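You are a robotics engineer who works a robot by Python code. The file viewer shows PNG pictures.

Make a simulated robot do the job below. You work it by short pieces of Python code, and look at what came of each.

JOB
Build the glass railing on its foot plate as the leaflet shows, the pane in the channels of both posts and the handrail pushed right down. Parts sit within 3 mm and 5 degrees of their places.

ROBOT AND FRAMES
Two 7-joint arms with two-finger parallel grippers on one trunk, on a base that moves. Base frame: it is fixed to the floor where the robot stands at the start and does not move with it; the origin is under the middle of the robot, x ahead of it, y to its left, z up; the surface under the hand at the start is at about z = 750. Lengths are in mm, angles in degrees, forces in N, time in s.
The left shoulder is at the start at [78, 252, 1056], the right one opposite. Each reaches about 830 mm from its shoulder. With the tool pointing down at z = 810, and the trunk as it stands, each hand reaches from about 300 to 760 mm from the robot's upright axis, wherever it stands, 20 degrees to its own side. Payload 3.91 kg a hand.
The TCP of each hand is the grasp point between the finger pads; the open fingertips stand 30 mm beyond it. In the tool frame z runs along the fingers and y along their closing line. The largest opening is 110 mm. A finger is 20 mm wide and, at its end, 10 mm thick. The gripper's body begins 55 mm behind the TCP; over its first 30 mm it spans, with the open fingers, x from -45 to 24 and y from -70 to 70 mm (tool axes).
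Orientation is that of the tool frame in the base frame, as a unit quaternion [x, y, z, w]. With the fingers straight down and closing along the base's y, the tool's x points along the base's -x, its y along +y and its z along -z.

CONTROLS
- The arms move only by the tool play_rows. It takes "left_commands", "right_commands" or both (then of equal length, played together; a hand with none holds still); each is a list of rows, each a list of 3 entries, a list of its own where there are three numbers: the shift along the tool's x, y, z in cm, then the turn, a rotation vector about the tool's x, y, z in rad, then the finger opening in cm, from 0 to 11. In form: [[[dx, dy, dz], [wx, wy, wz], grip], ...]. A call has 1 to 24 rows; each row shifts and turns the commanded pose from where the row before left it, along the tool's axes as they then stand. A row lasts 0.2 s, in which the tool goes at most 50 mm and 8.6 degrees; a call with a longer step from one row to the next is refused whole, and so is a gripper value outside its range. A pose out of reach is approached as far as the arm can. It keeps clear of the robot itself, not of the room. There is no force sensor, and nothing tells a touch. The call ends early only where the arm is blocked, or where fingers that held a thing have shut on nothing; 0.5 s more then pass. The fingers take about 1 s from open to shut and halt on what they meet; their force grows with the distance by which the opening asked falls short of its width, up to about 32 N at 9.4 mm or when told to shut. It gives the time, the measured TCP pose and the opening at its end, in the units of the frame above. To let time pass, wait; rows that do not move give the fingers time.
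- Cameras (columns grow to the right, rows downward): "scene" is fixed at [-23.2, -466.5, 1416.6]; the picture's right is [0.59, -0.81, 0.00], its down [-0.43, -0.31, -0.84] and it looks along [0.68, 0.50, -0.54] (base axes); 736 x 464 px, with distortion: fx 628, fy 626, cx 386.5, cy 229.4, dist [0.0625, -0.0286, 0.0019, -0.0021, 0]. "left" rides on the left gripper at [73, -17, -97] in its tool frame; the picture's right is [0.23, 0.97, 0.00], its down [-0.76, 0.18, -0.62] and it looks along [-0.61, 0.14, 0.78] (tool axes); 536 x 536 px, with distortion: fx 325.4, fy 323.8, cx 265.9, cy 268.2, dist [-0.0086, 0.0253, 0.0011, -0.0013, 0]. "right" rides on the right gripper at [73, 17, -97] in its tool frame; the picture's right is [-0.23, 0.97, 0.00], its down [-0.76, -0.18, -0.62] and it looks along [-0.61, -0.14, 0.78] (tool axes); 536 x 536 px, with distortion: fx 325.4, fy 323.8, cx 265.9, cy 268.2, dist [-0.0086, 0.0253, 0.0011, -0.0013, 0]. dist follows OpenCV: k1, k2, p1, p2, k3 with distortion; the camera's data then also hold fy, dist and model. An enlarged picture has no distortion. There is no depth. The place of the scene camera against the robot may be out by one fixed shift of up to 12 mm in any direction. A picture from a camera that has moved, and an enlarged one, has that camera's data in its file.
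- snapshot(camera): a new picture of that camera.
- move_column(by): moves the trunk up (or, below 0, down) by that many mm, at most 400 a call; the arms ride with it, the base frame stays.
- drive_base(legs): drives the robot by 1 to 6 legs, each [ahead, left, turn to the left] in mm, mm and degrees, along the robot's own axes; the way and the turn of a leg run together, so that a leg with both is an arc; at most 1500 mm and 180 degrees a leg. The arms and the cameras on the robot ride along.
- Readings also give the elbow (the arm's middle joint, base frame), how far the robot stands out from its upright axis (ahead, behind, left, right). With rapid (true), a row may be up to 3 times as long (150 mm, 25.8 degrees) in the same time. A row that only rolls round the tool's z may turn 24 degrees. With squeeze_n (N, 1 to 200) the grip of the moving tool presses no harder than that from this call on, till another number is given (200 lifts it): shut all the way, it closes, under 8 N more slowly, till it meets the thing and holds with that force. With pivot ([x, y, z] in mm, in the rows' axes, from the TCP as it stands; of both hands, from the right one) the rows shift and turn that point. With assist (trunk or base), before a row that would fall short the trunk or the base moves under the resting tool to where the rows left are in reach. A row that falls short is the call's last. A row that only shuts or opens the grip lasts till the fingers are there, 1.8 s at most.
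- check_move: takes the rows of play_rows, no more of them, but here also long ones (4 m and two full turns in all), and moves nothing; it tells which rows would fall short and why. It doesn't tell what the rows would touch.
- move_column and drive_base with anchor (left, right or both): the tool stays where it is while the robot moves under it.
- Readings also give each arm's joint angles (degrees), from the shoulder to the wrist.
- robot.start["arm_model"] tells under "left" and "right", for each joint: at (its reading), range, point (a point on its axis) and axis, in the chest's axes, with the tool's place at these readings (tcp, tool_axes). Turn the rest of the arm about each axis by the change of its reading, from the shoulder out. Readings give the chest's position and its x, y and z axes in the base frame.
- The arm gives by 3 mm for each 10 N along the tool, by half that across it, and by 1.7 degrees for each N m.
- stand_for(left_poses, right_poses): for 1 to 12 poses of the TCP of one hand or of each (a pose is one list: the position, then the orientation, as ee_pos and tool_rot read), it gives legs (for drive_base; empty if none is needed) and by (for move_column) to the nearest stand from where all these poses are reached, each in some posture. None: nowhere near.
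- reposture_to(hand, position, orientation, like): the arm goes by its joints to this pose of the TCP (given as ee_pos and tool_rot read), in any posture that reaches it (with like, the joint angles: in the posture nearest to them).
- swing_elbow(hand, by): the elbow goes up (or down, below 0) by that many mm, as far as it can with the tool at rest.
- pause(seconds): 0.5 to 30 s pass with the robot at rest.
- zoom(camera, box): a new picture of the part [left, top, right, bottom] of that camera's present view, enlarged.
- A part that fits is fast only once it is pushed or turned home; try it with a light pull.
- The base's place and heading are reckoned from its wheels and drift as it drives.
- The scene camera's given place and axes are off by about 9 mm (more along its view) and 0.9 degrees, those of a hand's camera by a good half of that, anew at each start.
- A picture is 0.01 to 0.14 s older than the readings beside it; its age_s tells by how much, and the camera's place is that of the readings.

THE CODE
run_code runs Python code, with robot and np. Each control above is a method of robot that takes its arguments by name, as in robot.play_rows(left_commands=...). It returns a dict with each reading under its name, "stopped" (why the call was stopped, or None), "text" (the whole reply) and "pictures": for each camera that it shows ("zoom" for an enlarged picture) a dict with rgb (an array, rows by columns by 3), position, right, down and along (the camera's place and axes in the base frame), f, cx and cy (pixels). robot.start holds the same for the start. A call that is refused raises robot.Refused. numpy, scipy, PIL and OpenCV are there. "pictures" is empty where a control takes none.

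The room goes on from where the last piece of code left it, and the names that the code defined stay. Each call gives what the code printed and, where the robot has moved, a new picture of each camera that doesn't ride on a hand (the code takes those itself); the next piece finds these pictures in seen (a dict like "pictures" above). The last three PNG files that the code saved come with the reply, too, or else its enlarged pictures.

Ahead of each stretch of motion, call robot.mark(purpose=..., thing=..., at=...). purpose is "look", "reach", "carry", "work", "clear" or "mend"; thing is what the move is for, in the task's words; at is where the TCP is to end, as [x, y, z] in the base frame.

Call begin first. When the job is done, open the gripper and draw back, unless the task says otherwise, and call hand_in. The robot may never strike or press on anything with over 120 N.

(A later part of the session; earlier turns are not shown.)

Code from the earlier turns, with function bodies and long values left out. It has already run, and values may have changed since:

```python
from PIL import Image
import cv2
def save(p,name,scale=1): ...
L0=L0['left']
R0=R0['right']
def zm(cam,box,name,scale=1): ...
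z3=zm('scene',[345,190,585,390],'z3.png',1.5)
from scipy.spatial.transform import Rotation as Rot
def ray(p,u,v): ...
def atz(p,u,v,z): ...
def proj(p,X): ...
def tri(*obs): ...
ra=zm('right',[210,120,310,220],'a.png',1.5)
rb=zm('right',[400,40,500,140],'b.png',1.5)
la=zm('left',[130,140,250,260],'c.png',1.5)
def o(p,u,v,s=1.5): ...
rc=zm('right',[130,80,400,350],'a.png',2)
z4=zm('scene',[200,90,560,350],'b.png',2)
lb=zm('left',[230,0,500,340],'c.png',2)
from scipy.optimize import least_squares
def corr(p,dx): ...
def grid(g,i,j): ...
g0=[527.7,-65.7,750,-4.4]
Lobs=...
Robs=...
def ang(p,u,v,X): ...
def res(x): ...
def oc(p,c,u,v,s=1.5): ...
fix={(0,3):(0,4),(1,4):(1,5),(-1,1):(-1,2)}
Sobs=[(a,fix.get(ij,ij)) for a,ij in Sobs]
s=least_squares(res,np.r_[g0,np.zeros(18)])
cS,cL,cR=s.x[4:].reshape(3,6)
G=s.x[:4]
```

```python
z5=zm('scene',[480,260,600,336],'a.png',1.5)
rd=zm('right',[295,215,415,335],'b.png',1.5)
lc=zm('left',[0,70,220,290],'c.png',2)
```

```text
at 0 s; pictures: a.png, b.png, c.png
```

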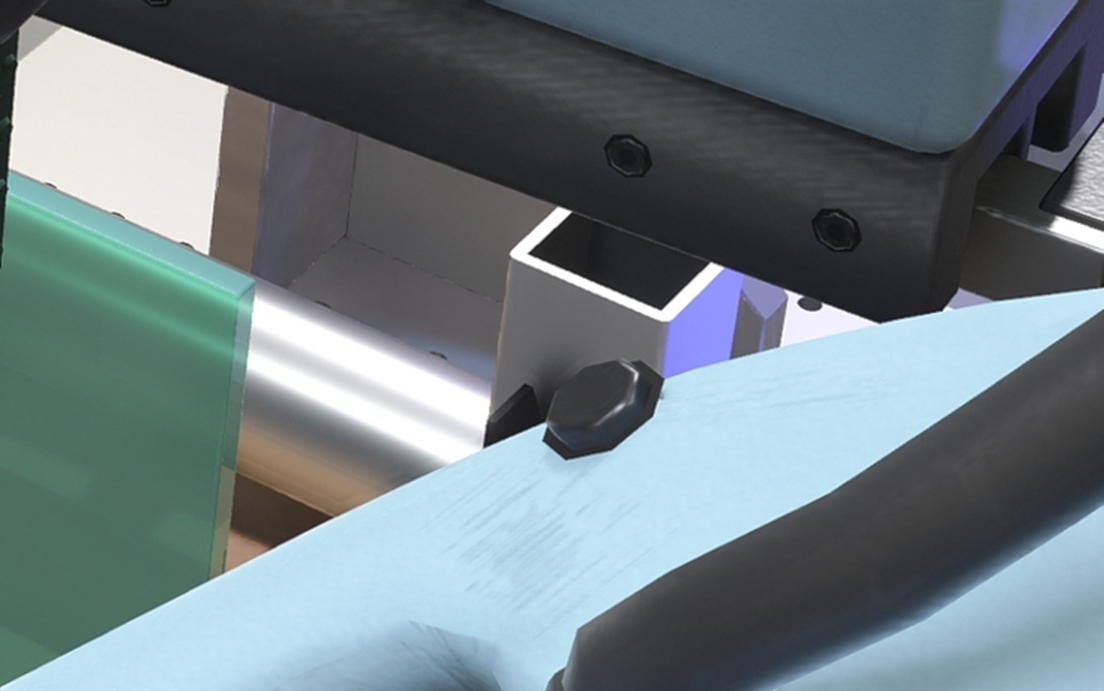

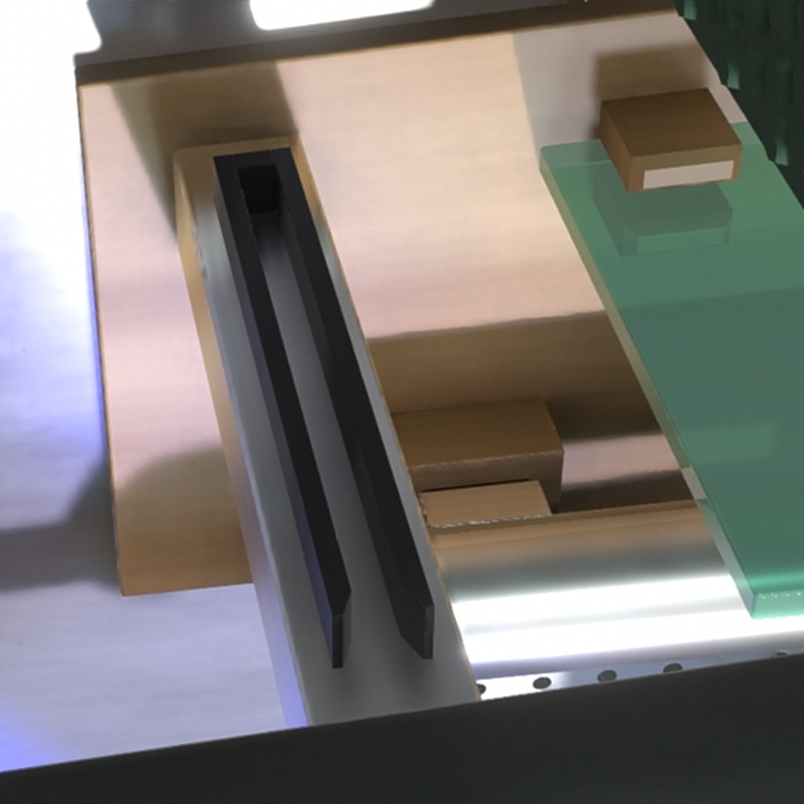

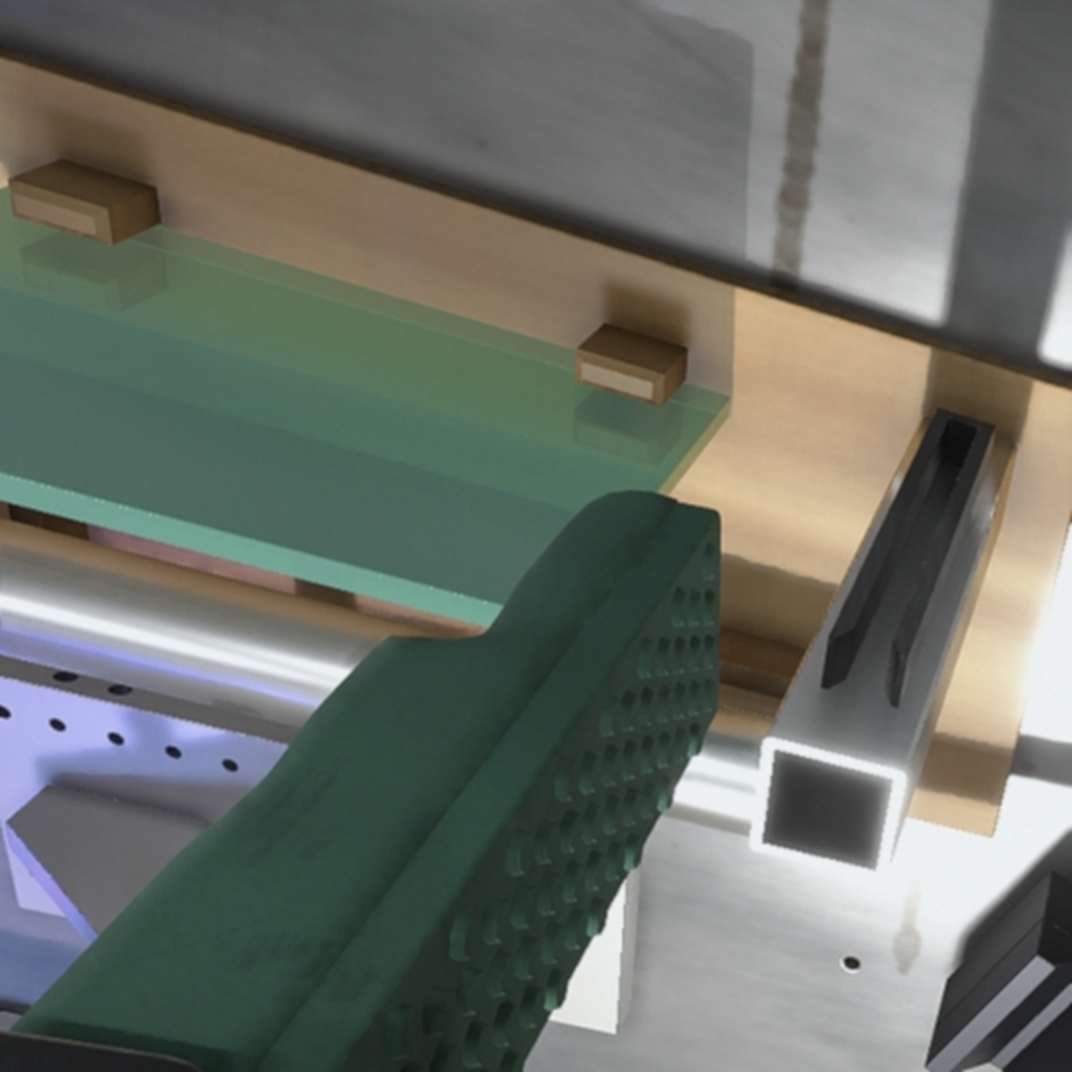

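```python
print('Rpost top',[atz(*oc(z5,cS,*uv),918) for uv in [(509,256),(667,323)]])
print('Rpost base',[atz(*oc(rd,cR,*uv),758) for uv in [(173,150),(299,135)]])
print('rack',[atz(*oc(rd,cR,*uv),758) for uv in [(79,84),(680,14),(122,596)]],[atz(*oc(la,cL,*uv),758) for uv in [(655,76),(505,683)]])
print('Lpost base',[atz(*oc(la,cL,*uv),758) for uv in [(410,103),(540,137)]])
print('pane base',atz(*oc(rd,cR,540,146),758),atz(*oc(lc,cL,731,396,2),758),atz(*oc(lc,cL,729,415,2),758))
print('pane top R',tri(oc(rd,cR,757,597),oc(z5,cS,239,296)),tri(oc(rd,cR,755,620),oc(z5,cS,255,281)))
for z in (865,870): print('pane top L',atz(*oc(z3,cS,368,213),z),atz(*oc(z3,cS,377,207),z))
for z in (800,802,804):
    A=np.array([atz(*oc(ra,cR,*uv),z) for uv in [(306,419),(422,383),(458,493),(346,527)]])
    B=np.array([atz(*oc(rb,cR,*uv),z) for uv in [(401,555),(548,510),(539,650),(396,693)]])
    d=B.mean(0)-A.mean(0)
    print(z,A.mean(0),B.mean(0),np.linalg.norm(d),np.degrees(np.arctan2(-d[0],d[1])))
print('spig base',[atz(*oc(rb,cR,*uv),762) for uv in [(238,458),(412,401),(237,626)]])
print('chan top', tri(oc(la,cL,279,412),oc(z3,cS,246,157)))
print(robot.start['arm_model'])
```

```text
Rpost top [array([ 622.34, -235.39,  918.  ]), array([ 620.47, -259.87,  918.  ])]
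Rpost base [array([ 621.51, -260.  ,  758.  ]), array([ 623.63, -235.46,  758.  ])]
rack [array([ 602.32, -275.78,  758.  ]), array([ 612.81, -163.03,  758.  ]), array([ 741.61, -286.98,  758.  ])] [array([627.86,  63.28, 758.  ]), array([768.25,  51.93, 758.  ])]
Lpost base [array([643.1 ,  19.82, 758.  ]), array([643.98,  44.09, 758.  ])]
pane base [ 636.95 -189.42  758.  ] [649.14 -28.02 758.  ] [654.17 -28.45 758.  ]
pane top R (array([ 642.04, -187.53,  878.47]), [0.47869841940235536, 0.478698419402148]) (array([ 648.02, -187.34,  877.63]), [0.5448980012930682, 0.5448980012930672])
pane top L [670.66 -13.19 865.  ] [677.08 -13.77 865.  ]
pane top L [664.3  -17.42 870.  ] [670.67 -17.99 870.  ]
800 [ 504.92 -315.43  800.  ] [ 489.65 -123.69  800.  ] 192.34633210266728 4.554776677325084
802 [ 504.13 -315.18  802.  ] [ 488.95 -124.65  802.  ] 191.13970496751847 4.554776677325088
804 [ 503.33 -314.94  804.  ] [ 488.25 -125.61  804.  ] 189.9330778323698 4.554776677325053
spig base [array([ 478.99, -135.41,  762.  ]), array([ 477.28, -115.33,  762.  ]), array([ 499.08, -134.06,  762.  ])]
chan top (array([632.66,  26.37, 899.81]), [0.26218862240606977, 0.262188622406115])
{'left': {'at': [140.16, 18.93, -82.66, 75.58, 103.39, -106.43, 59.78], 'range': [[-66.0, 170.0], [-23.0, 147.0], [-147.0, 147.0], [2.0, 144.0], [-164.0, 164.0], [-115.0, 115.0], [-172.0, 172.0]], 'point': [[20.0, 182.0, 0.0], [20.0, 252.0, 0.0], [80.5, 284.4, 72.5], [224.9, 331.8, 251.6], [266.8, 266.9, 319.3], [320.2, 93.9, 423.7], [349.8, 93.9, 377.3]], 'axis': [[0.0, -1.0, 0.0], [-0.7679, 0.0, 0.6406], [-0.606, -0.3244, -0.7263], [0.7881, -0.1209, -0.6035], [-0.2555, 0.8278, -0.4994], [-0.7273, -0.5049, -0.4649], [-0.5387, 0.0004, 0.8425]], 'slides': [False, False, False, False, False, False, False],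 'tcp': [422.5, 93.9, 263.6], 'tool_axes': [[-0.8425, -0.0018, -0.5387], [-0.0013, 1.0, -0.0013], [0.5387, -0.0004, -0.8425]]}, 'right': {'at': [4.2, 132.54, 38.14, 112.31, 124.87, -78.34, 42.83], 'range': [[-66.0, 170.0], [-23.0, 147.0], [-147.0, 147.0], [2.0, 144.0], [-164.0, 164.0], [-115.0, 115.0], [-172.0, 172.0]], 'point': [[20.0, -182.0, 0.0], [20.0, -252.0, 0.0], [15.1, -325.6, 67.3], [26.1, -484.7, 239.8], [103.4, -434.9, 285.6], [252.5, -295.8, 331.0], [282.1, -295.8, 284.7]], 'axis': [[0.0, -1.0, 0.0], [-0.9973, 0.0, -0.0732], [-0.0495, -0.7368, 0.6743], [-0.6583, 0.5318, 0.5328], [0.7137, 0.666, 0.2171], [0.5728, -0.7332, 0.3665], [0.5392, 0.0001, -0.8422]], 'slides': [False, False, False, False, False, False, False], 'tcp': [354.9, -295.7, 171.0], 'tool_axes': [[-0.8422, -0.0002, -0.5392], [-0.0002, 1.0, 0.0], [0.5392, 0.0001, -0.8422]]}}
at 0 s; pictures: none, as the robot has not moved
```

```python
RD=np.diag([-1.,1,-1])
def Ry(yaw): return Rot.from_euler('z',yaw,degrees=True)*Rot.from_matrix(RD)
def pose(p,yaw): return list(map(float,p))+list(map(float,Ry(yaw).as_quat()))
state=robot.start
def cur(h): return np.array(state[h+'_ee_pos'],float),Rot.from_quat(state[h+'_tool_rot'])
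def rows_from(p0,r0,pts):
    rows=[]
    for p,r,g in pts:
        rows.append([list(map(float,r0.inv().apply(np.array(p)-p0)/10)),list(map(float,(r0.inv()*r).as_rotvec())),float(g)/10])
        p0,r0=np.array(p,float),r
    return rows
def chk(h,way):
    p,r=cur(h)
    out=robot.check_move(**{h+'_commands':rows_from(p,r,[(q,Ry(y) if np.isscalar(y) else y,110) for q,y in way])})
    print(h,out['text'])
chk('left',[([657,31,980],-4.4),([657,31,905],-4.4),([657,31,1000],-4.4),([488,-125,1000],94.5),([488,-125,905],94.5)])
chk('right',[([634,-249,980],-4.4),([634,-249,905],-4.4),([634,-249,1000],-4.4),([503,-315,1000],-85.5),([503,-315,905],-85.5)])
chk('right',[([647,-108,980],-94.4),([647,-108,870],-94.4),([647,-108,1060],-94.4),([496,-220,1060],-85.5),([496,-220,890],-85.5)])
chk('right',[([730,-115,900],-94.4),([730,-115,800],-94.4),([700,-115,1000],-94.4),([496,-220,1000],-85.5)])
for kw in [dict(left_poses=[pose([657,31,905],-4.4),pose([657,31,980],-4.4),pose([488,-125,980],94.5)]),dict(right_poses=[pose([730,-115,800],-94.4),pose([730,-115,860],-94.4)])]:
    print(robot.stand_for(**kw)['text'])
```

```text
left every row is in reach
right right hand would fall short: row 1, 2, 3 (row 1: joint 2 at its end (1 is at the shoulder); short by 9.0 mm and 0.0 degrees; another posture of the arm reaches the last pose; with assist the robot looks for a place from which the rows are in reach)
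right right hand would fall short: row 1, 2, 3, 4 (row 1: joint 2 at its end (1 is at the shoulder); short by 113.0 mm and 38.0 degrees; another posture of the arm reaches the last pose; with assist the robot looks for a place from which the rows are in reach)
right right hand would fall short: row 1, 2, 3, 4 (row 1: joint 2 at its end (1 is at the shoulder); short by 172.0 mm and 46.0 degrees; another posture of the arm reaches the last pose; with assist the robot looks for a place from which the rows are in reach)
legs: [[150.0, 0.0, 0.0]]
by: 0.0
legs: [[150.0, 75.0, 0.0]]
by: 0.0
at 0 s; pictures: scene
```

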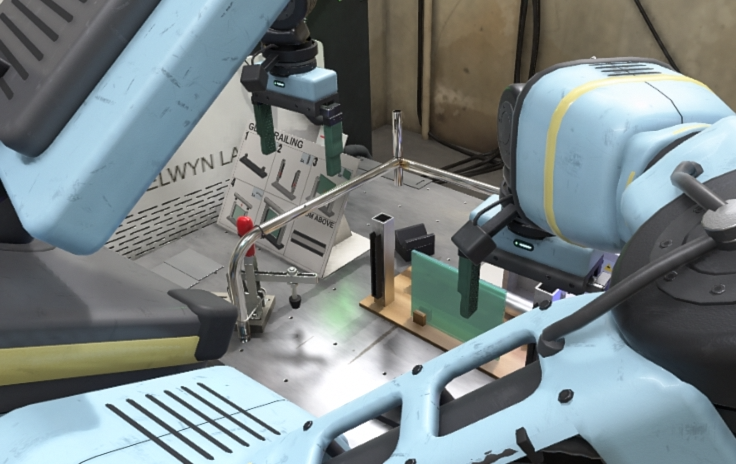

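```python
AM=robot.start['arm_model']
def fk(h,q,st=None,allp=False):
    st=st or state;m=AM[h];R=np.eye(3);t=np.zeros(3);P=[]
    for i in range(7):
        a=np.array(m['axis'][i]);a=a/np.linalg.norm(a);p=np.array(m['point'][i])
        P.append(R@p+t)
        Ri=cv2.Rodrigues(a*np.radians(q[i]-m['at'][i]))[0]
        t=R@(p-Ri@p)+t;R=R@Ri
    C=np.array(st['chest axes']).T;c=np.array(st['chest position'])
    p=C@(R@np.array(m['tcp'])+t)+c;Rt=C@R@np.array(m['tool_axes']).T
    if allp: return p,Rt,np.array(P)@C.T+c
    return p,Rt
print(fk('right',state['right_joint angles'],allp=True))
def ik(h,p,r,q0,st=None):
    lo,hi=np.array(AM[h]['range']).T;Rm=r.as_matrix()
    def f(q):
        a,b=fk(h,q,st);return np.r_[a-p,300*cv2.Rodrigues(b@Rm.T)[0][:,0],0.003*(q-q0)]
    s=least_squares(f,np.clip(q0,lo+.1,hi-.1),bounds=(lo,hi),max_nfev=60);return s.x,np.linalg.norm(s.fun[:6]),min((s.x-lo).min(),(hi-s.x).min())
rng=np.random.default_rng(0)
def explore(h,p,r,n=14,st=None):
    lo,hi=np.array(AM[h]['range']).T;out=[]
    for k in range(n):
        q,e,m=ik(h,np.array(p,float),r,rng.uniform(lo,hi),st);out.append((e,m,q))
    print(h,p)
    for e,m,q in sorted(out,key=lambda a:(round(a[0]),-a[1]))[:6]: print('  ',round(e,1),round(m),q.round(),fk(h,q,st,allp=True)[2][3].round())
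explore('right',[634,-249,980],Ry(-4.4))
explore('right',[503,-315,905],Ry(-85.5))
explore('right',[647,-108,900],Ry(-94.4))
explore('right',[496,-220,1050],Ry(-85.5))
explore('left',[657,31,980],Ry(-4.4))
```

```text
(array([ 452.53, -296.13, 1020.94]), array([[-1.,  0.,  0.],
       [ 0.,  1.,  0.],
       [-0.,  0., -1.]]), array([[  78.25, -182.3 , 1057.43],
       [  78.25, -252.3 , 1057.43],
       [ 110.35, -325.95, 1116.72],
       [ 212.47, -485.18, 1256.01],
       [ 302.31, -435.46, 1252.95],
       [ 452.48, -296.47, 1210.89],
       [ 452.47, -296.4 , 1155.94]]))
right [634, -249, 980]
   0.0 14 [ 133.   32.  -88.   67.  -85.  101. -140.] [ 372. -402. 1111.]
   0.0 14 [ 132.   32.  -86.   67.  -86.  101. -140.] [ 373. -402. 1108.]
   0.0 5 [ 122.   30.  -67.   67.   81. -110.   40.] [ 381. -393. 1067.]
   0.0 2 [ 159.  -21.  143.   67. -138.  -75.  -18.] [ 347. -151. 1228.]
   0.0 1 [ 158.  -22.  140.   67. -135.  -76.  -20.] [ 348. -144. 1222.]
   5.2 0 [ -46.  147.   90.   69.  -83.   99. -139.] [ 368. -408. 1116.]
right [503, -315, 905]
   0.0 24 [-35. 123.  68. 107. -80.  84. -48.] [ 271. -517. 1124.]
   0.0 20 [-24. 127.  52. 107. 106. -76. 130.] [ 270. -505. 1164.]
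   0.0 17 [ 153.   55. -123.  107.  104.  -78.  131.] [ 270. -510. 1151.]
   0.0 16 [117.  58. -77. 107. -90.  99. -47.] [ 278. -520. 1046.]
   0.0 2 [  97.   52.  -49.  107. -100.  113.  -48.] [ 286. -502.  979.]
   0.0 1 [ 168.   45. -146.  107.  -64.   65.  -54.] [ 269. -477. 1215.]
right [647, -108, 900]
   0.0 21 [ 142.    9. -126.   59.  -55.   75.  -47.] [ 397. -278. 1153.]
   0.0 18 [122.  14. -81.  59.  85. -97. 139.] [ 409. -301. 1057.]
   0.0 17 [120.  13. -79.  59.  82. -98. 139.] [ 409. -300. 1051.]
   0.0 17 [120.  13. -78.  59. -98.  98. -41.] [ 409. -300. 1049.]
   0.0 11 [ 115.   12.  -68.   59.   73. -104.  138.] [ 408. -293. 1027.]
   0.0 1 [ 106.    6.  -47.   59.   52. -114.  132.] [ 404. -266.  984.]
right [496, -220, 1050]
   0.0 14 [ 149.   44.  -93.  100.  111. -101.  144.] [ 314. -460. 1171.]
   0.0 11 [ 159.   42. -107.  100.  -63.   94.  -40.] [ 298. -455. 1206.]
   0.0 11 [ 159.   42. -107.  100.  117.  -93.  140.] [ 298. -454. 1208.]
   0.0 4 [ 136.   43.  -76.  100.  105. -111.  147.] [ 334. -456. 1125.]
   0.0 3 [134.  42. -74. 100. -76. 112. -33.] [ 336. -455. 1120.]
   0.0 3 [ -6. 144.  52. 100. 128. -82. 133.] [ 271. -429. 1266.]
left [657, 31, 980]
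   0.0 11 [ 129.   -5.  -75.   34.   81. -104.   34.] [ 404.  195. 1102.]
   0.0 10 [ 128.   -5.  -70.   34.   76. -105.   34.] [ 405.  193. 1097.]
   9.6 0 [ 134.  -21.  147.    2. -143. -100.   16.] [ 393.  147. 1098.]
   70.4 0 [146. -23. 147.  31.  45.  89. 172.] [ 375.  137. 1159.]
   78.0 0 [119. -23.  29.  32. 148. 115. 172.] [ 391.  135. 1065.]
   78.0 0 [119. -23.  29.  32. 148. 115. 172.] [ 391.  135. 1065.]
at 0 s; pictures: none, as the robot has not moved
```

```python
q0=np.array(state['right_joint angles'])
for tgt,like in [([634,-249,990],[140,32,-100,67,103,-95,40]),([600,-246,1010],[140,35,-95,75,103,-95,40]),([600,-246,1010],[120,35,-65,75,83,-105,40]),([520,-290,1020],[135,50,-85,100,103,-100,40])]:
    q1,e,m=ik('right',np.array(tgt,float),Ry(-4.4),np.array(like,float));print(tgt,q1,e,m)
    for s_ in np.linspace(0,1,9):
        p,R,P=fk('right',q0+(q1-q0)*s_,allp=True);print('   ',p.round(),R[:,2],P[3].round())
```

```text
[634, -249, 990] [139.69  31.06 -98.92  66.19 103.36 -95.91  39.08] 0.002948101517334302 19.087271381985644
    [ 453. -296. 1021.] [ 0.  0. -1.] [ 212. -485. 1256.]
    [ 452. -413. 1043.] [ 0.11  0.09 -0.99] [ 140. -536. 1223.]
    [ 438. -494. 1019.] [ 0.18  0.23 -0.96] [  99. -570. 1160.]
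    [ 441. -520.  965.] [ 0.2   0.39 -0.9 ] [  98. -585. 1086.]
    [ 473. -492.  911.] [ 0.15  0.52 -0.84] [ 138. -580. 1025.]
    [ 520. -427.  883.] [ 0.05  0.58 -0.82] [ 206. -555.  997.]
    [ 567. -349.  889.] [-0.06  0.51 -0.86] [ 280. -515. 1010.]
    [ 605. -285.  924.] [-0.09  0.31 -0.95] [ 339. -461. 1063.]
    [ 634. -249.  990.] [ 0.  0. -1.] [ 367. -399. 1141.]
[600, -246, 1010] [142.97  35.46 -98.62  76.19 105.28 -97.18  44.84] 1.1640266527624381e-05 17.820450457661238
    [ 453. -296. 1021.] [ 0.  0. -1.] [ 212. -485. 1256.]
    [ 447. -407. 1043.] [ 0.1   0.08 -0.99] [ 140. -534. 1226.]
    [ 431. -481. 1024.] [ 0.17  0.22 -0.96] [  96. -568. 1166.]
    [ 433. -503.  978.] [ 0.19  0.37 -0.91] [  94. -584. 1095.]
    [ 461. -476.  933.] [ 0.14  0.51 -0.85] [ 131. -582. 1037.]
    [ 504. -415.  912.] [ 0.05  0.56 -0.83] [ 195. -562. 1009.]
    [ 545. -341.  920.] [-0.05  0.5  -0.87] [ 267. -526. 1023.]
    [ 577. -280.  953.] [-0.08  0.3  -0.95] [ 324. -478. 1075.]
    [ 600. -246. 1010.] [ 0. -0. -1.] [ 350. -421. 1154.]
[600, -246, 1010] [ 130.39   35.1   -77.36   76.2    92.3  -108.11   46.58] 3.547348860947552e-05 6.889305650140358
    [ 453. -296. 1021.] [ 0.  0. -1.] [ 212. -485. 1256.]
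    [ 449. -405. 1046.] [ 0.11  0.06 -0.99] [ 144. -534. 1226.]
    [ 433. -483. 1033.] [ 0.17  0.16 -0.97] [ 102. -567. 1167.]
    [ 431. -515.  990.] [ 0.18  0.29 -0.94] [  96. -584. 1097.]
    [ 454. -501.  944.] [ 0.15  0.4  -0.9 ] [ 128. -582. 1036.]
    [ 496. -450.  918.] [ 0.07  0.47 -0.88] [ 187. -563. 1000.]
    [ 541. -378.  922.] [-0.02  0.43 -0.9 ] [ 259. -527. 1000.]
    [ 577. -306.  954.] [-0.06  0.27 -0.96] [ 323. -479. 1037.]
    [ 600. -246. 1010.] [ 0.  0. -1.] [ 364. -420. 1103.]
[520, -290, 1020] [ 140.78   50.84  -88.83   97.14  103.58 -103.58   52.44] 8.633165252285499e-06 11.423984427170438
    [ 453. -296. 1021.] [ 0.  0. -1.] [ 212. -485. 1256.]
    [ 439. -393. 1045.] [ 0.08  0.04 -1.  ] [ 142. -528. 1236.]
    [ 416. -458. 1036.] [ 0.13  0.13 -0.98] [  95. -559. 1188.]
    [ 407. -483. 1006.] [ 0.14  0.26 -0.96] [  81. -579. 1128.]
    [ 420. -470.  973.] [ 0.12  0.37 -0.92] [ 101. -585. 1072.]
    [ 447. -429.  955.] [ 0.06  0.43 -0.9 ] [ 148. -579. 1039.]
    [ 478. -375.  958.] [-0.01  0.39 -0.92] [ 209. -559. 1037.]
    [ 503. -324.  981.] [-0.04  0.24 -0.97] [ 264. -530. 1070.]
    [ 520. -290. 1020.] [ 0. -0. -1.] [ 300. -491. 1131.]
at 0 s; pictures: none, as the robot has not moved
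```

```python
tubeR=np.array([[441,-333,z] for z in range(750,860,10)]+[[501-60*np.cos(a),-333-5*(1-np.cos(a)),860+60*np.sin(a)] for a in np.linspace(0,np.pi/2,10)]+[[x,-338-(x-501)*.07,920] for x in range(510,840,10)],float)
def evalpath(q1):
    mn=1e9;zmin=1e9;dev=0;a=fk('right',q0)[0];b=fk('right',q1)[0]
    for s_ in np.linspace(0,1,41):
        p,R=fk('right',q0+(q1-q0)*s_)
        for x in(-10,10):
            for y in(-65,-55,55,65):
                mn=min(mn,np.linalg.norm(tubeR-(p+R@[x,y,30]),axis=1).min()-9)
        zmin=min(zmin,p[2]);t=np.clip((p-a)@(b-a)/((b-a)@(b-a)),0,1);dev=max(dev,np.linalg.norm(p-a-t*(b-a)))
    return round(mn),round(zmin),round(dev)
for tgt in ([520,-280,1060],[560,-260,1050],[560,-260,1080],[600,-246,1060],[600,-246,1090],[540,-240,1060],[634,-249,1080]):
  for like in ([150,40,-100,90,110,-95,45],[165,40,-120,90,125,-85,40]):
    q1,e,m=ik('right',np.array(tgt,float),Ry(-4.4),np.array(like,float));print(tgt,q1.round(),round(e,1),round(m),evalpath(q1))
```

```text
[520, -280, 1060] [ 156.   47. -104.   93.  113.  -99.   50.] 0.0 14 (23, 967, 187)
[520, -280, 1060] [ 168.   43. -123.   93.  122.  -90.   45.] 0.0 2 (-5, 959, 179)
[560, -260, 1050] [ 152.   40. -103.   84.  111.  -98.   47.] 0.0 17 (0, 946, 196)
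[560, -260, 1050] [ 163.   37. -121.   84.  121.  -89.   43.] 0.0 7 (12, 938, 187)
[560, -260, 1080] [ 154.   39. -102.   81.  113. -102.   46.] 0.0 13 (14, 957, 199)
[560, -260, 1080] [ 166.   35. -122.   81.  124.  -92.   41.] 0.0 4 (1, 948, 188)
[600, -246, 1060] [ 149.   33. -101.   71.  109. -101.   42.] 0.0 14 (-5, 929, 214)
[600, -246, 1060] [ 159.   29. -121.   71.  123.  -91.   38.] 0.0 11 (2, 918, 201)
[600, -246, 1090] [ 150.   31.  -98.   67.  109. -105.   41.] 0.0 10 (4, 939, 219)
[600, -246, 1090] [ 162.   27. -122.   67.  126.  -94.   35.] 0.0 8 (9, 925, 203)
[540, -240, 1060] [ 154.   40. -103.   89.  113.  -98.   52.] 0.0 16 (0, 958, 186)
[540, -240, 1060] [ 166.   36. -122.   89.  124.  -89.   47.] 0.0 4 (-2, 952, 176)
[634, -249, 1080] [ 148.   26. -100.   55.  108. -104.   34.] 0.0 11 (-5, 910, 238)
[634, -249, 1080] [ 158.   22. -124.   55.  127.  -94.   29.] 0.0 12 (-7, 891, 221)
at 0 s; pictures: none, as the robot has not moved
```

```python
for tgt in ([480,-290,1060],[480,-290,1100],[500,-280,1090],[500,-280,1120],[520,-280,1110],[460,-260,1080],[480,-240,1090],[440,-290,1080]):
  for like in ([150,45,-95,95,110,-105,50],[165,40,-110,95,120,-100,50]):
    q1,e,m=ik('right',np.array(tgt,float),Ry(-4.4),np.array(like,float));print(tgt,q1.round(),round(e,1),round(m),evalpath(q1))
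chk('right',[([460,-295,1100],-2)])
print(ik('right',np.array([460,-295,1100.]),Ry(-2),q0))
```

```text
[480, -290, 1060] [ 152.   54.  -95.  103.  111. -104.   56.] 0.0 11 (52, 983, 182)
[480, -290, 1060] [ 164.   52. -111.  103.  117.  -97.   52.] 0.0 6 (34, 978, 178)
[480, -290, 1100] [ 153.   51.  -91.   98.  113. -110.   55.] 0.0 5 (69, 1001, 185)
[480, -290, 1100] [ 166.   50. -109.   98.  119. -102.   51.] 0.0 4 (53, 994, 181)
[500, -280, 1090] [ 151.   48.  -90.   95.  111. -109.   54.] 0.0 6 (58, 990, 188)
[500, -280, 1090] [ 165.   47. -111.   95.  119.  -99.   50.] 0.0 5 (33, 982, 181)
[500, -280, 1120] [ 151.   46.  -86.   91.  111. -113.   54.] 0.0 2 (69, 1002, 192)
[500, -280, 1120] [ 165.   45. -107.   91.  120. -104.   49.] 0.0 5 (50, 994, 186)
[520, -280, 1110] [ 150.   45.  -89.   87.  110. -111.   51.] 0.0 4 (64, 990, 197)
[520, -280, 1110] [ 165.   43. -111.   87.  120. -101.   46.] 0.0 5 (34, 981, 189)
[460, -260, 1080] [ 151.   51.  -89.  105.  114. -107.   62.] 0.0 8 (60, 998, 171)
[460, -260, 1080] [ 167.   49. -110.  105.  121.  -97.   57.] 0.0 3 (42, 993, 167)
[480, -240, 1090] [ 151.   46.  -89.  100.  114. -107.   62.] 0.0 8 (49, 995, 173)
[480, -240, 1090] [ 166.   44. -110.  100.  122.  -97.   56.] 0.0 4 (30, 990, 168)
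[440, -290, 1080] [ 153.   57.  -90.  109.  115. -108.   61.] 0.0 7 (69, 1005, 174)
[440, -290, 1080] [ 169.   55. -110.  109.  120. -100.   56.] 0.0 1 (63, 999, 171)
right every row is in reach
(array([  6.95, 135.47,  43.66, 102.19, 130.88, -89.12,  40.99]), np.float64(0.002063553812325477), np.float64(11.526261475132543))
at 0 s; pictures: scene
```

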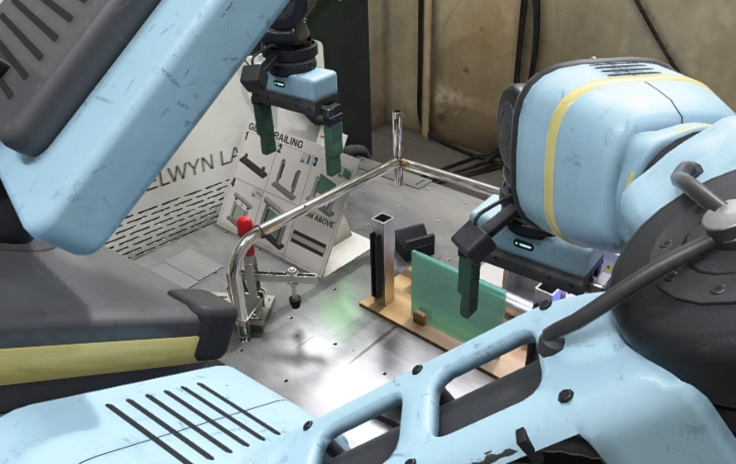

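```python
from scipy import ndimage as ndi
from scipy.optimize import minimize
CC={'scene':cS,'left':cL,'right':cR}
def zoom_at(cam,full,X,half=45):
    u,v=proj(corr(full,CC[cam]),X)[0];H,W=full['rgb'].shape[:2]
    hw=half*W/H if cam=='scene' else half
    u=float(np.clip(u,hw,W-hw));v=float(np.clip(v,half,H-half))
    z=robot.zoom(camera=cam,box=[int(u-hw),int(v-half),int(u-hw)+int(2*hw),int(v-half)+int(2*half)])['pictures']['zoom'];z['cam']=cam
    return z
def rect(p,C,half,res_,ex=(1,0,0),ey=(0,1,0)):
    a=np.arange(-half,half+res_/2,res_);A,B=np.meshgrid(a,a,indexing='ij')
    X=np.array(C)+A.reshape(-1,1)*np.array(ex)+B.reshape(-1,1)*np.array(ey)
    c=(X-p['position'])@np.array([p['right'],p['down'],p['along']]).T
    u=(c[:,0]/c[:,2]*p['f']+p['cx']).reshape(A.shape).astype(np.float32);v=(c[:,1]/c[:,2]*p['f']+p['cy']).reshape(A.shape).astype(np.float32)
    return cv2.remap(np.asarray(p['rgb']).astype(np.uint8),u,v,cv2.INTER_LINEAR)
th=np.linspace(0,2*np.pi,48,endpoint=False)
def find_holes(cam,maxd=620):
    full=robot.snapshot(camera=cam)['pictures'][cam];pc=corr(full,CC[cam]);H,W=full['rgb'].shape[:2]
    out=[];tiles=[];gf=np.asarray(full['rgb']).astype(float).mean(2)
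    for i in range(-1,6):
        for j in range(-4,6):
            X=grid(G,i,j);d=X-pc['position']
            if d@pc['along']<0.55*np.linalg.norm(d) or (cam!='scene' and np.linalg.norm(d)>maxd): continue
            u,v=proj(pc,X)[0]
            if not(6<u<W-6 and 6<v<(H-6 if cam=='scene' else 370)): continue
            w=gf[int(v)-5:int(v)+7,int(u)-5:int(u)+7]
            if np.median(w)<70 or np.median(w)-w.min()<25: continue
            z=zoom_at(cam,full,X);zc=corr(z,CC[cam]);im=rect(zc,X,10,.1);g=ndi.gaussian_filter(im.astype(float).mean(2),1.5)
            def prof(c,r): return ndi.map_coordinates(g,[c[0]+r*np.cos(th),c[1]+r*np.sin(th)],order=1,mode='nearest')
            dk=ndi.gaussian_filter(g,15)[50:151,50:151];c0=np.array(np.unravel_index(dk.argmin(),dk.shape))+50
            best=None
            for r0 in(28,33):
                s=minimize(lambda c:-np.mean(np.sqrt(np.clip(prof(c,c[2]+3)-prof(c,c[2]-3),0,None)+1)),[*c0,r0],method='Nelder-Mead')
                if best is None or s.fun<best.fun: best=s
            c=best.x;sc=np.percentile(prof(c,c[2]+4)-prof(c,c[2]-6),12)
            ok=sc>22 and 24<c[2]<42
            if ok:
                uv=proj(zc,X+[(c[0]-100)*.1,(c[1]-100)*.1,0])[0]
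                out.append(({k:v for k,v in z.items() if k!='rgb'},uv,(i,j),(c-[100,100,0])*.1))
                cv2.circle(im,(int(c[1]),int(c[0])),int(c[2]),(255,0,0),1);cv2.putText(im,f'{i},{j}',(2,14),0,.5,(255,255,0));tiles.append(im)
    return full,out,tiles
def sheet(tiles,name,n=7):
    tiles=list(tiles)
    while len(tiles)%n: tiles.append(np.zeros_like(tiles[0]))
    Image.fromarray(np.vstack([np.hstack(tiles[k:k+n]) for k in range(0,len(tiles),n)])).save(name)
VIEWS=[];T=[]
import time;t0=time.time()
for cam in ('right','left','scene'):
    full,out,tiles=find_holes(cam);VIEWS.append((cam,out));T+=tiles
    print(cam,[(a[2],a[3].round(1).tolist()) for a in out])
sheet(T,'holes.png'); print(time.time()-t0)
```

```text
right [((-1, -4), [0.7, 0.3, 2.8]), ((-1, -3), [0.7, 0.2, 2.8]), ((-1, -2), [0.6, 0.1, 2.8]), ((-1, -1), [0.7, 0.2, 2.8]), ((0, -4), [0.6, 0.3, 2.7]), ((0, 0), [0.7, 0.4, 2.8]), ((1, -4), [0.4, 0.3, 2.7]), ((1, -3), [0.5, 0.2, 2.7]), ((2, -4), [0.3, 0.4, 2.7]), ((2, -3), [0.5, 0.7, 2.5]), ((3, -4), [0.1, 0.4, 2.7])]
left [((-1, 4), [0.5, -0.2, 2.7]), ((0, 0), [0.2, 0.4, 2.8]), ((0, 1), [0.3, 0.6, 2.8]), ((0, 3), [0.2, 0.4, 2.7]), ((0, 4), [0.2, -0.1, 2.7]), ((1, 2), [0.2, 0.6, 2.8]), ((1, 3), [0.1, 0.4, 2.7]), ((1, 4), [-0.0, -0.0, 2.7]), ((1, 5), [-0.2, -0.7, 2.7]), ((2, 2), [0.3, 0.6, 2.9]), ((3, 1), [0.9, 0.3, 2.8]), ((4, 1), [1.2, 0.2, 2.7]), ((4, 2), [0.9, 0.4, 2.7])]
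scene [((-1, 1), [-0.5, -0.6, 2.7]), ((-1, 2), [-0.4, -0.7, 2.7]), ((0, 0), [-0.6, -0.3, 2.8]), ((0, 1), [-0.6, -0.6, 2.8]), ((0, 2), [-0.6, -0.7, 2.7]), ((0, 4), [-0.6, -1.1, 2.8]), ((1, 2), [-0.7, -0.7, 2.7]), ((1, 4), [-0.7, -1.1, 2.7]), ((1, 5), [-0.8, -1.2, 2.7]), ((3, 1), [-0.9, -0.4, 2.7]), ((3, 3), [-0.9, -0.8, 2.7]), ((4, 2), [-1.0, -0.6, 2.7]), ((5, 2), [-1.2, -0.6, 2.7]), ((5, 3), [-1.1, -0.7, 2.7])]
70.59850740432739
at 0 s; pictures: holes.png
```

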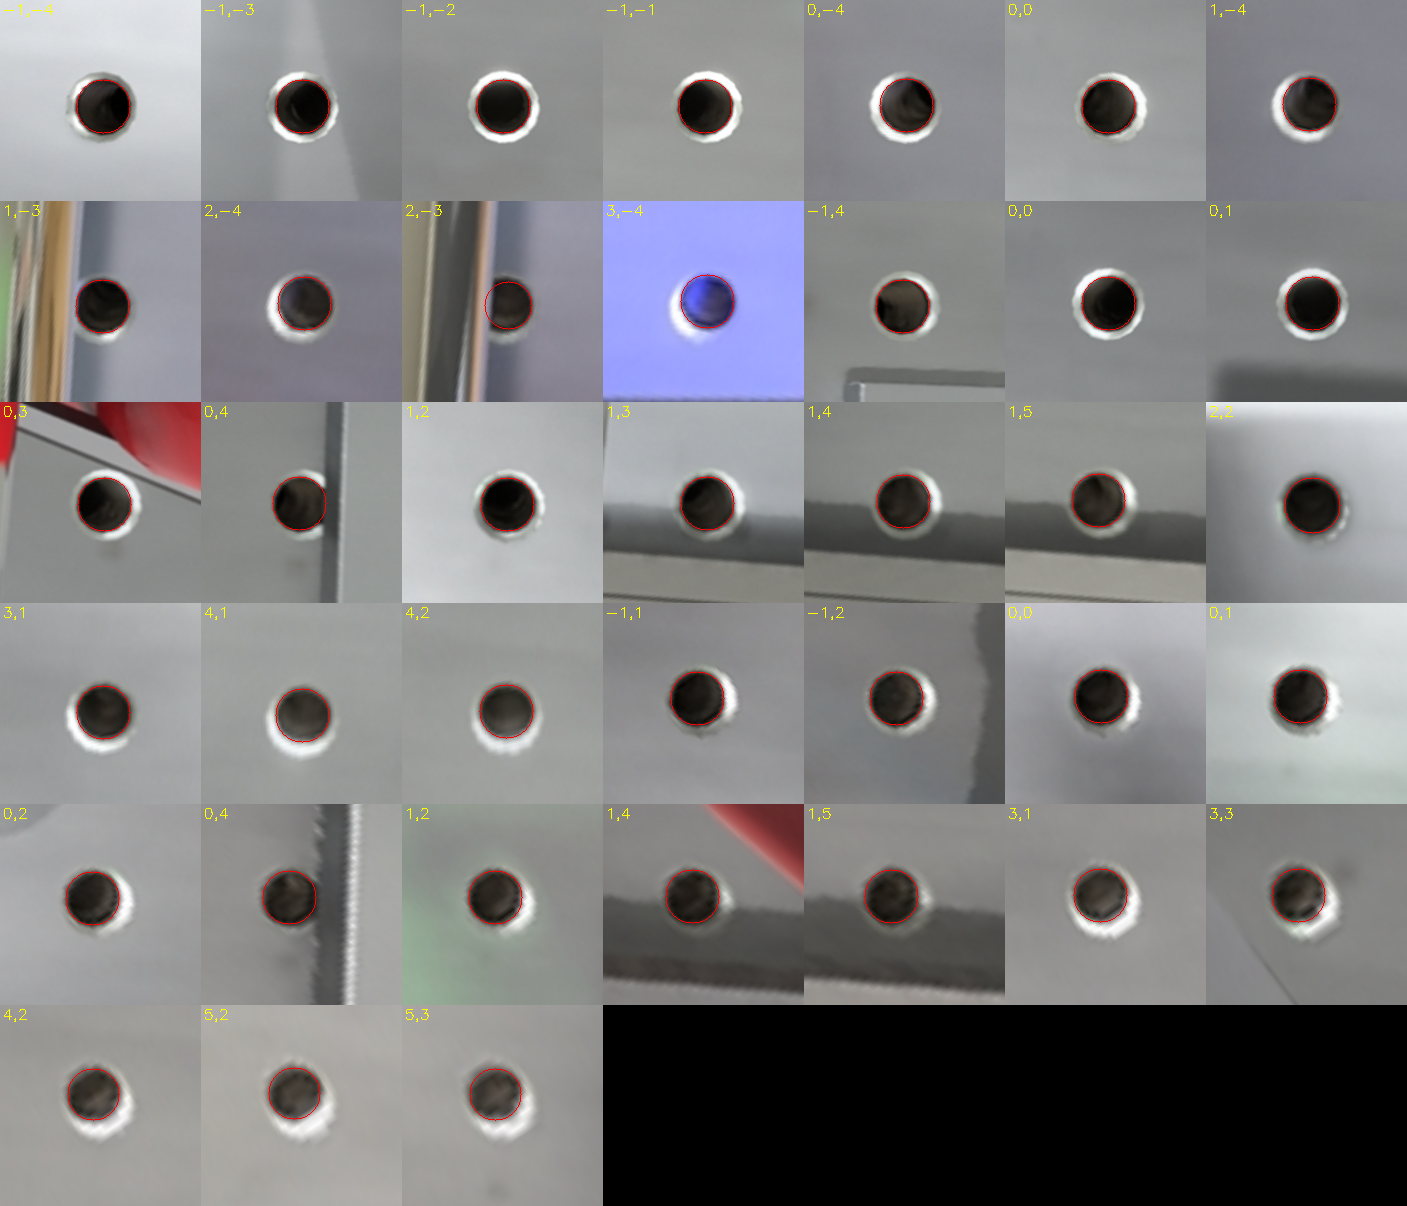

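```python
def show(r,keys=None):
    global state
    state=r
    print('t',r['t'],'stopped',r['stopped'])
    for h in('left','right'):
        R=Rot.from_quat(r[h+'_tool_rot']);e=(R*Rot.from_matrix(RD).inv()).as_euler('zyx',degrees=True)
        print(h,r[h+'_ee_pos'],'yaw,ry,rx',e,'gap',r[h+'_finger_gap'],r[h+'_joint angles'],'elbow',r[h+'_elbow'])
    print('chest',r['chest position'],r['robot x, y, heading'])
robot.mark(purpose='reach',thing='right post',at=[490,-285,1080])
q1,e,m=ik('right',np.array([490,-285,1080.]),Ry(-4.4),np.array([150,50,-91,98,110,-107,54.]));print(q1,evalpath(q1))
r=robot.reposture_to(hand='right',position=[490,-285,1080],orientation=list(map(float,Ry(-4.4).as_quat())),like=list(map(float,q1)))
show(r);print(r['text'])
```

```text
[ 150.9    50.79  -91.4    98.27  111.29 -107.4    54.96] (59, 989, 185)
t 6.0 stopped None
left [558.4, 93.8, 1061.6] yaw,ry,rx [ 0.11  0.   -0.  ] gap 110.0 [140.4, 18.9, -82.9, 75.5, 103.6, -106.3, 59.7] elbow [385.6, 332.6, 1160.1]
right [490.3, -283.3, 1080.4] yaw,ry,rx [-4.36  0.22  0.24] gap 109.9 [149.2, 50.6, -88.8, 97.7, 110.7, -108.9, 55.1] elbow [287.3, -491.9, 1160.9]
chest [61.2, -0.4, 1066.8] [-1.0, 3.5, -0.2]
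t: 6.0
left_ee_pos: [558.4, 93.8, 1061.6]
left_tool_rot: [-0.001, 1.0, 0.0, 0.0]
left_finger_gap: 110.0
left_joint angles: [140.4, 18.9, -82.9, 75.5, 103.6, -106.3, 59.7]
left_elbow: [385.6, 332.6, 1160.1]
right_ee_pos: [490.3, -283.3, 1080.4]
right_tool_rot: [0.038, 0.999, 0.002, -0.002]
right_finger_gap: 109.9
right_joint angles: [149.2, 50.6, -88.8, 97.7, 110.7, -108.9, 55.1]
right_elbow: [287.3, -491.9, 1160.9]
trunk travel left (down, up): [-319.0, 195.0]
robot x, y, heading: [-1.0, 3.5, -0.2]
stands out: [610.0, 313.0, 403.0, 558.0]
chest position: [61.2, -0.4, 1066.8]
chest axes: [[0.8421, 0.0, -0.5393], [0.0, 1.0, 0.0], [0.5393, 0.0, 0.8421]]
at 6 s; pictures: scene
```

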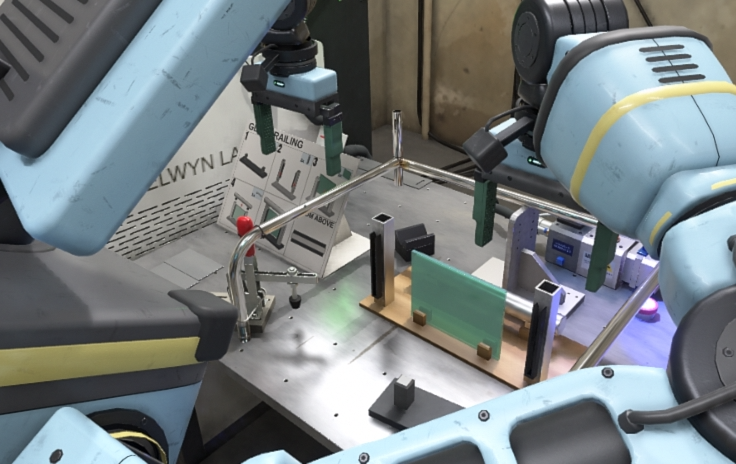

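```python
full,out,tiles=find_holes('right');VIEWS.append(('right',out));R1=full
print([(a[2],a[3].round(1).tolist()) for a in out])
full,out,tiles=find_holes('scene');VIEWS.append(('scene',out));S1=full
print([(a[2],a[3].round(1).tolist()) for a in out])
save(R1,'a.png',2)
s1a=zm('scene',[340,180,700,440],'b.png',2)
s1b=zm('scene',[470,250,620,400],'c.png',2)
```

```text
[((-1, -4), [0.3, -2.4, 2.8]), ((-1, -3), [0.2, -2.4, 2.8]), ((0, -4), [0.4, -2.3, 2.8]), ((0, -3), [0.2, -2.2, 2.7]), ((0, 0), [-0.3, -2.3, 2.8]), ((1, -4), [0.3, -2.1, 2.7]), ((1, -3), [0.2, -2.1, 2.7]), ((2, -4), [0.3, -1.9, 2.7]), ((2, -3), [0.0, -1.9, 2.7]), ((3, -4), [0.1, -1.7, 2.7]), ((3, -3), [-0.1, -1.7, 2.7]), ((3, -2), [-0.3, -1.8, 2.8])]
[((-1, 0), [-0.5, -0.4, 2.8]), ((-1, 1), [-0.5, -0.6, 2.7]), ((-1, 2), [-0.4, -0.7, 2.7]), ((0, 0), [-0.6, -0.3, 2.8]), ((0, 1), [-0.6, -0.6, 2.8]), ((0, 2), [-0.6, -0.7, 2.7]), ((0, 4), [-0.6, -1.1, 2.8]), ((1, 2), [-0.7, -0.7, 2.7]), ((1, 4), [-0.7, -1.1, 2.7]), ((1, 5), [-0.8, -1.2, 2.7]), ((3, 1), [-0.9, -0.4, 2.7]), ((4, 2), [-1.0, -0.6, 2.7]), ((5, 2), [-1.2, -0.6, 2.7]), ((5, 3), [-1.1, -0.7, 2.7])]
at 6 s; pictures: a.png, b.png, c.png
```

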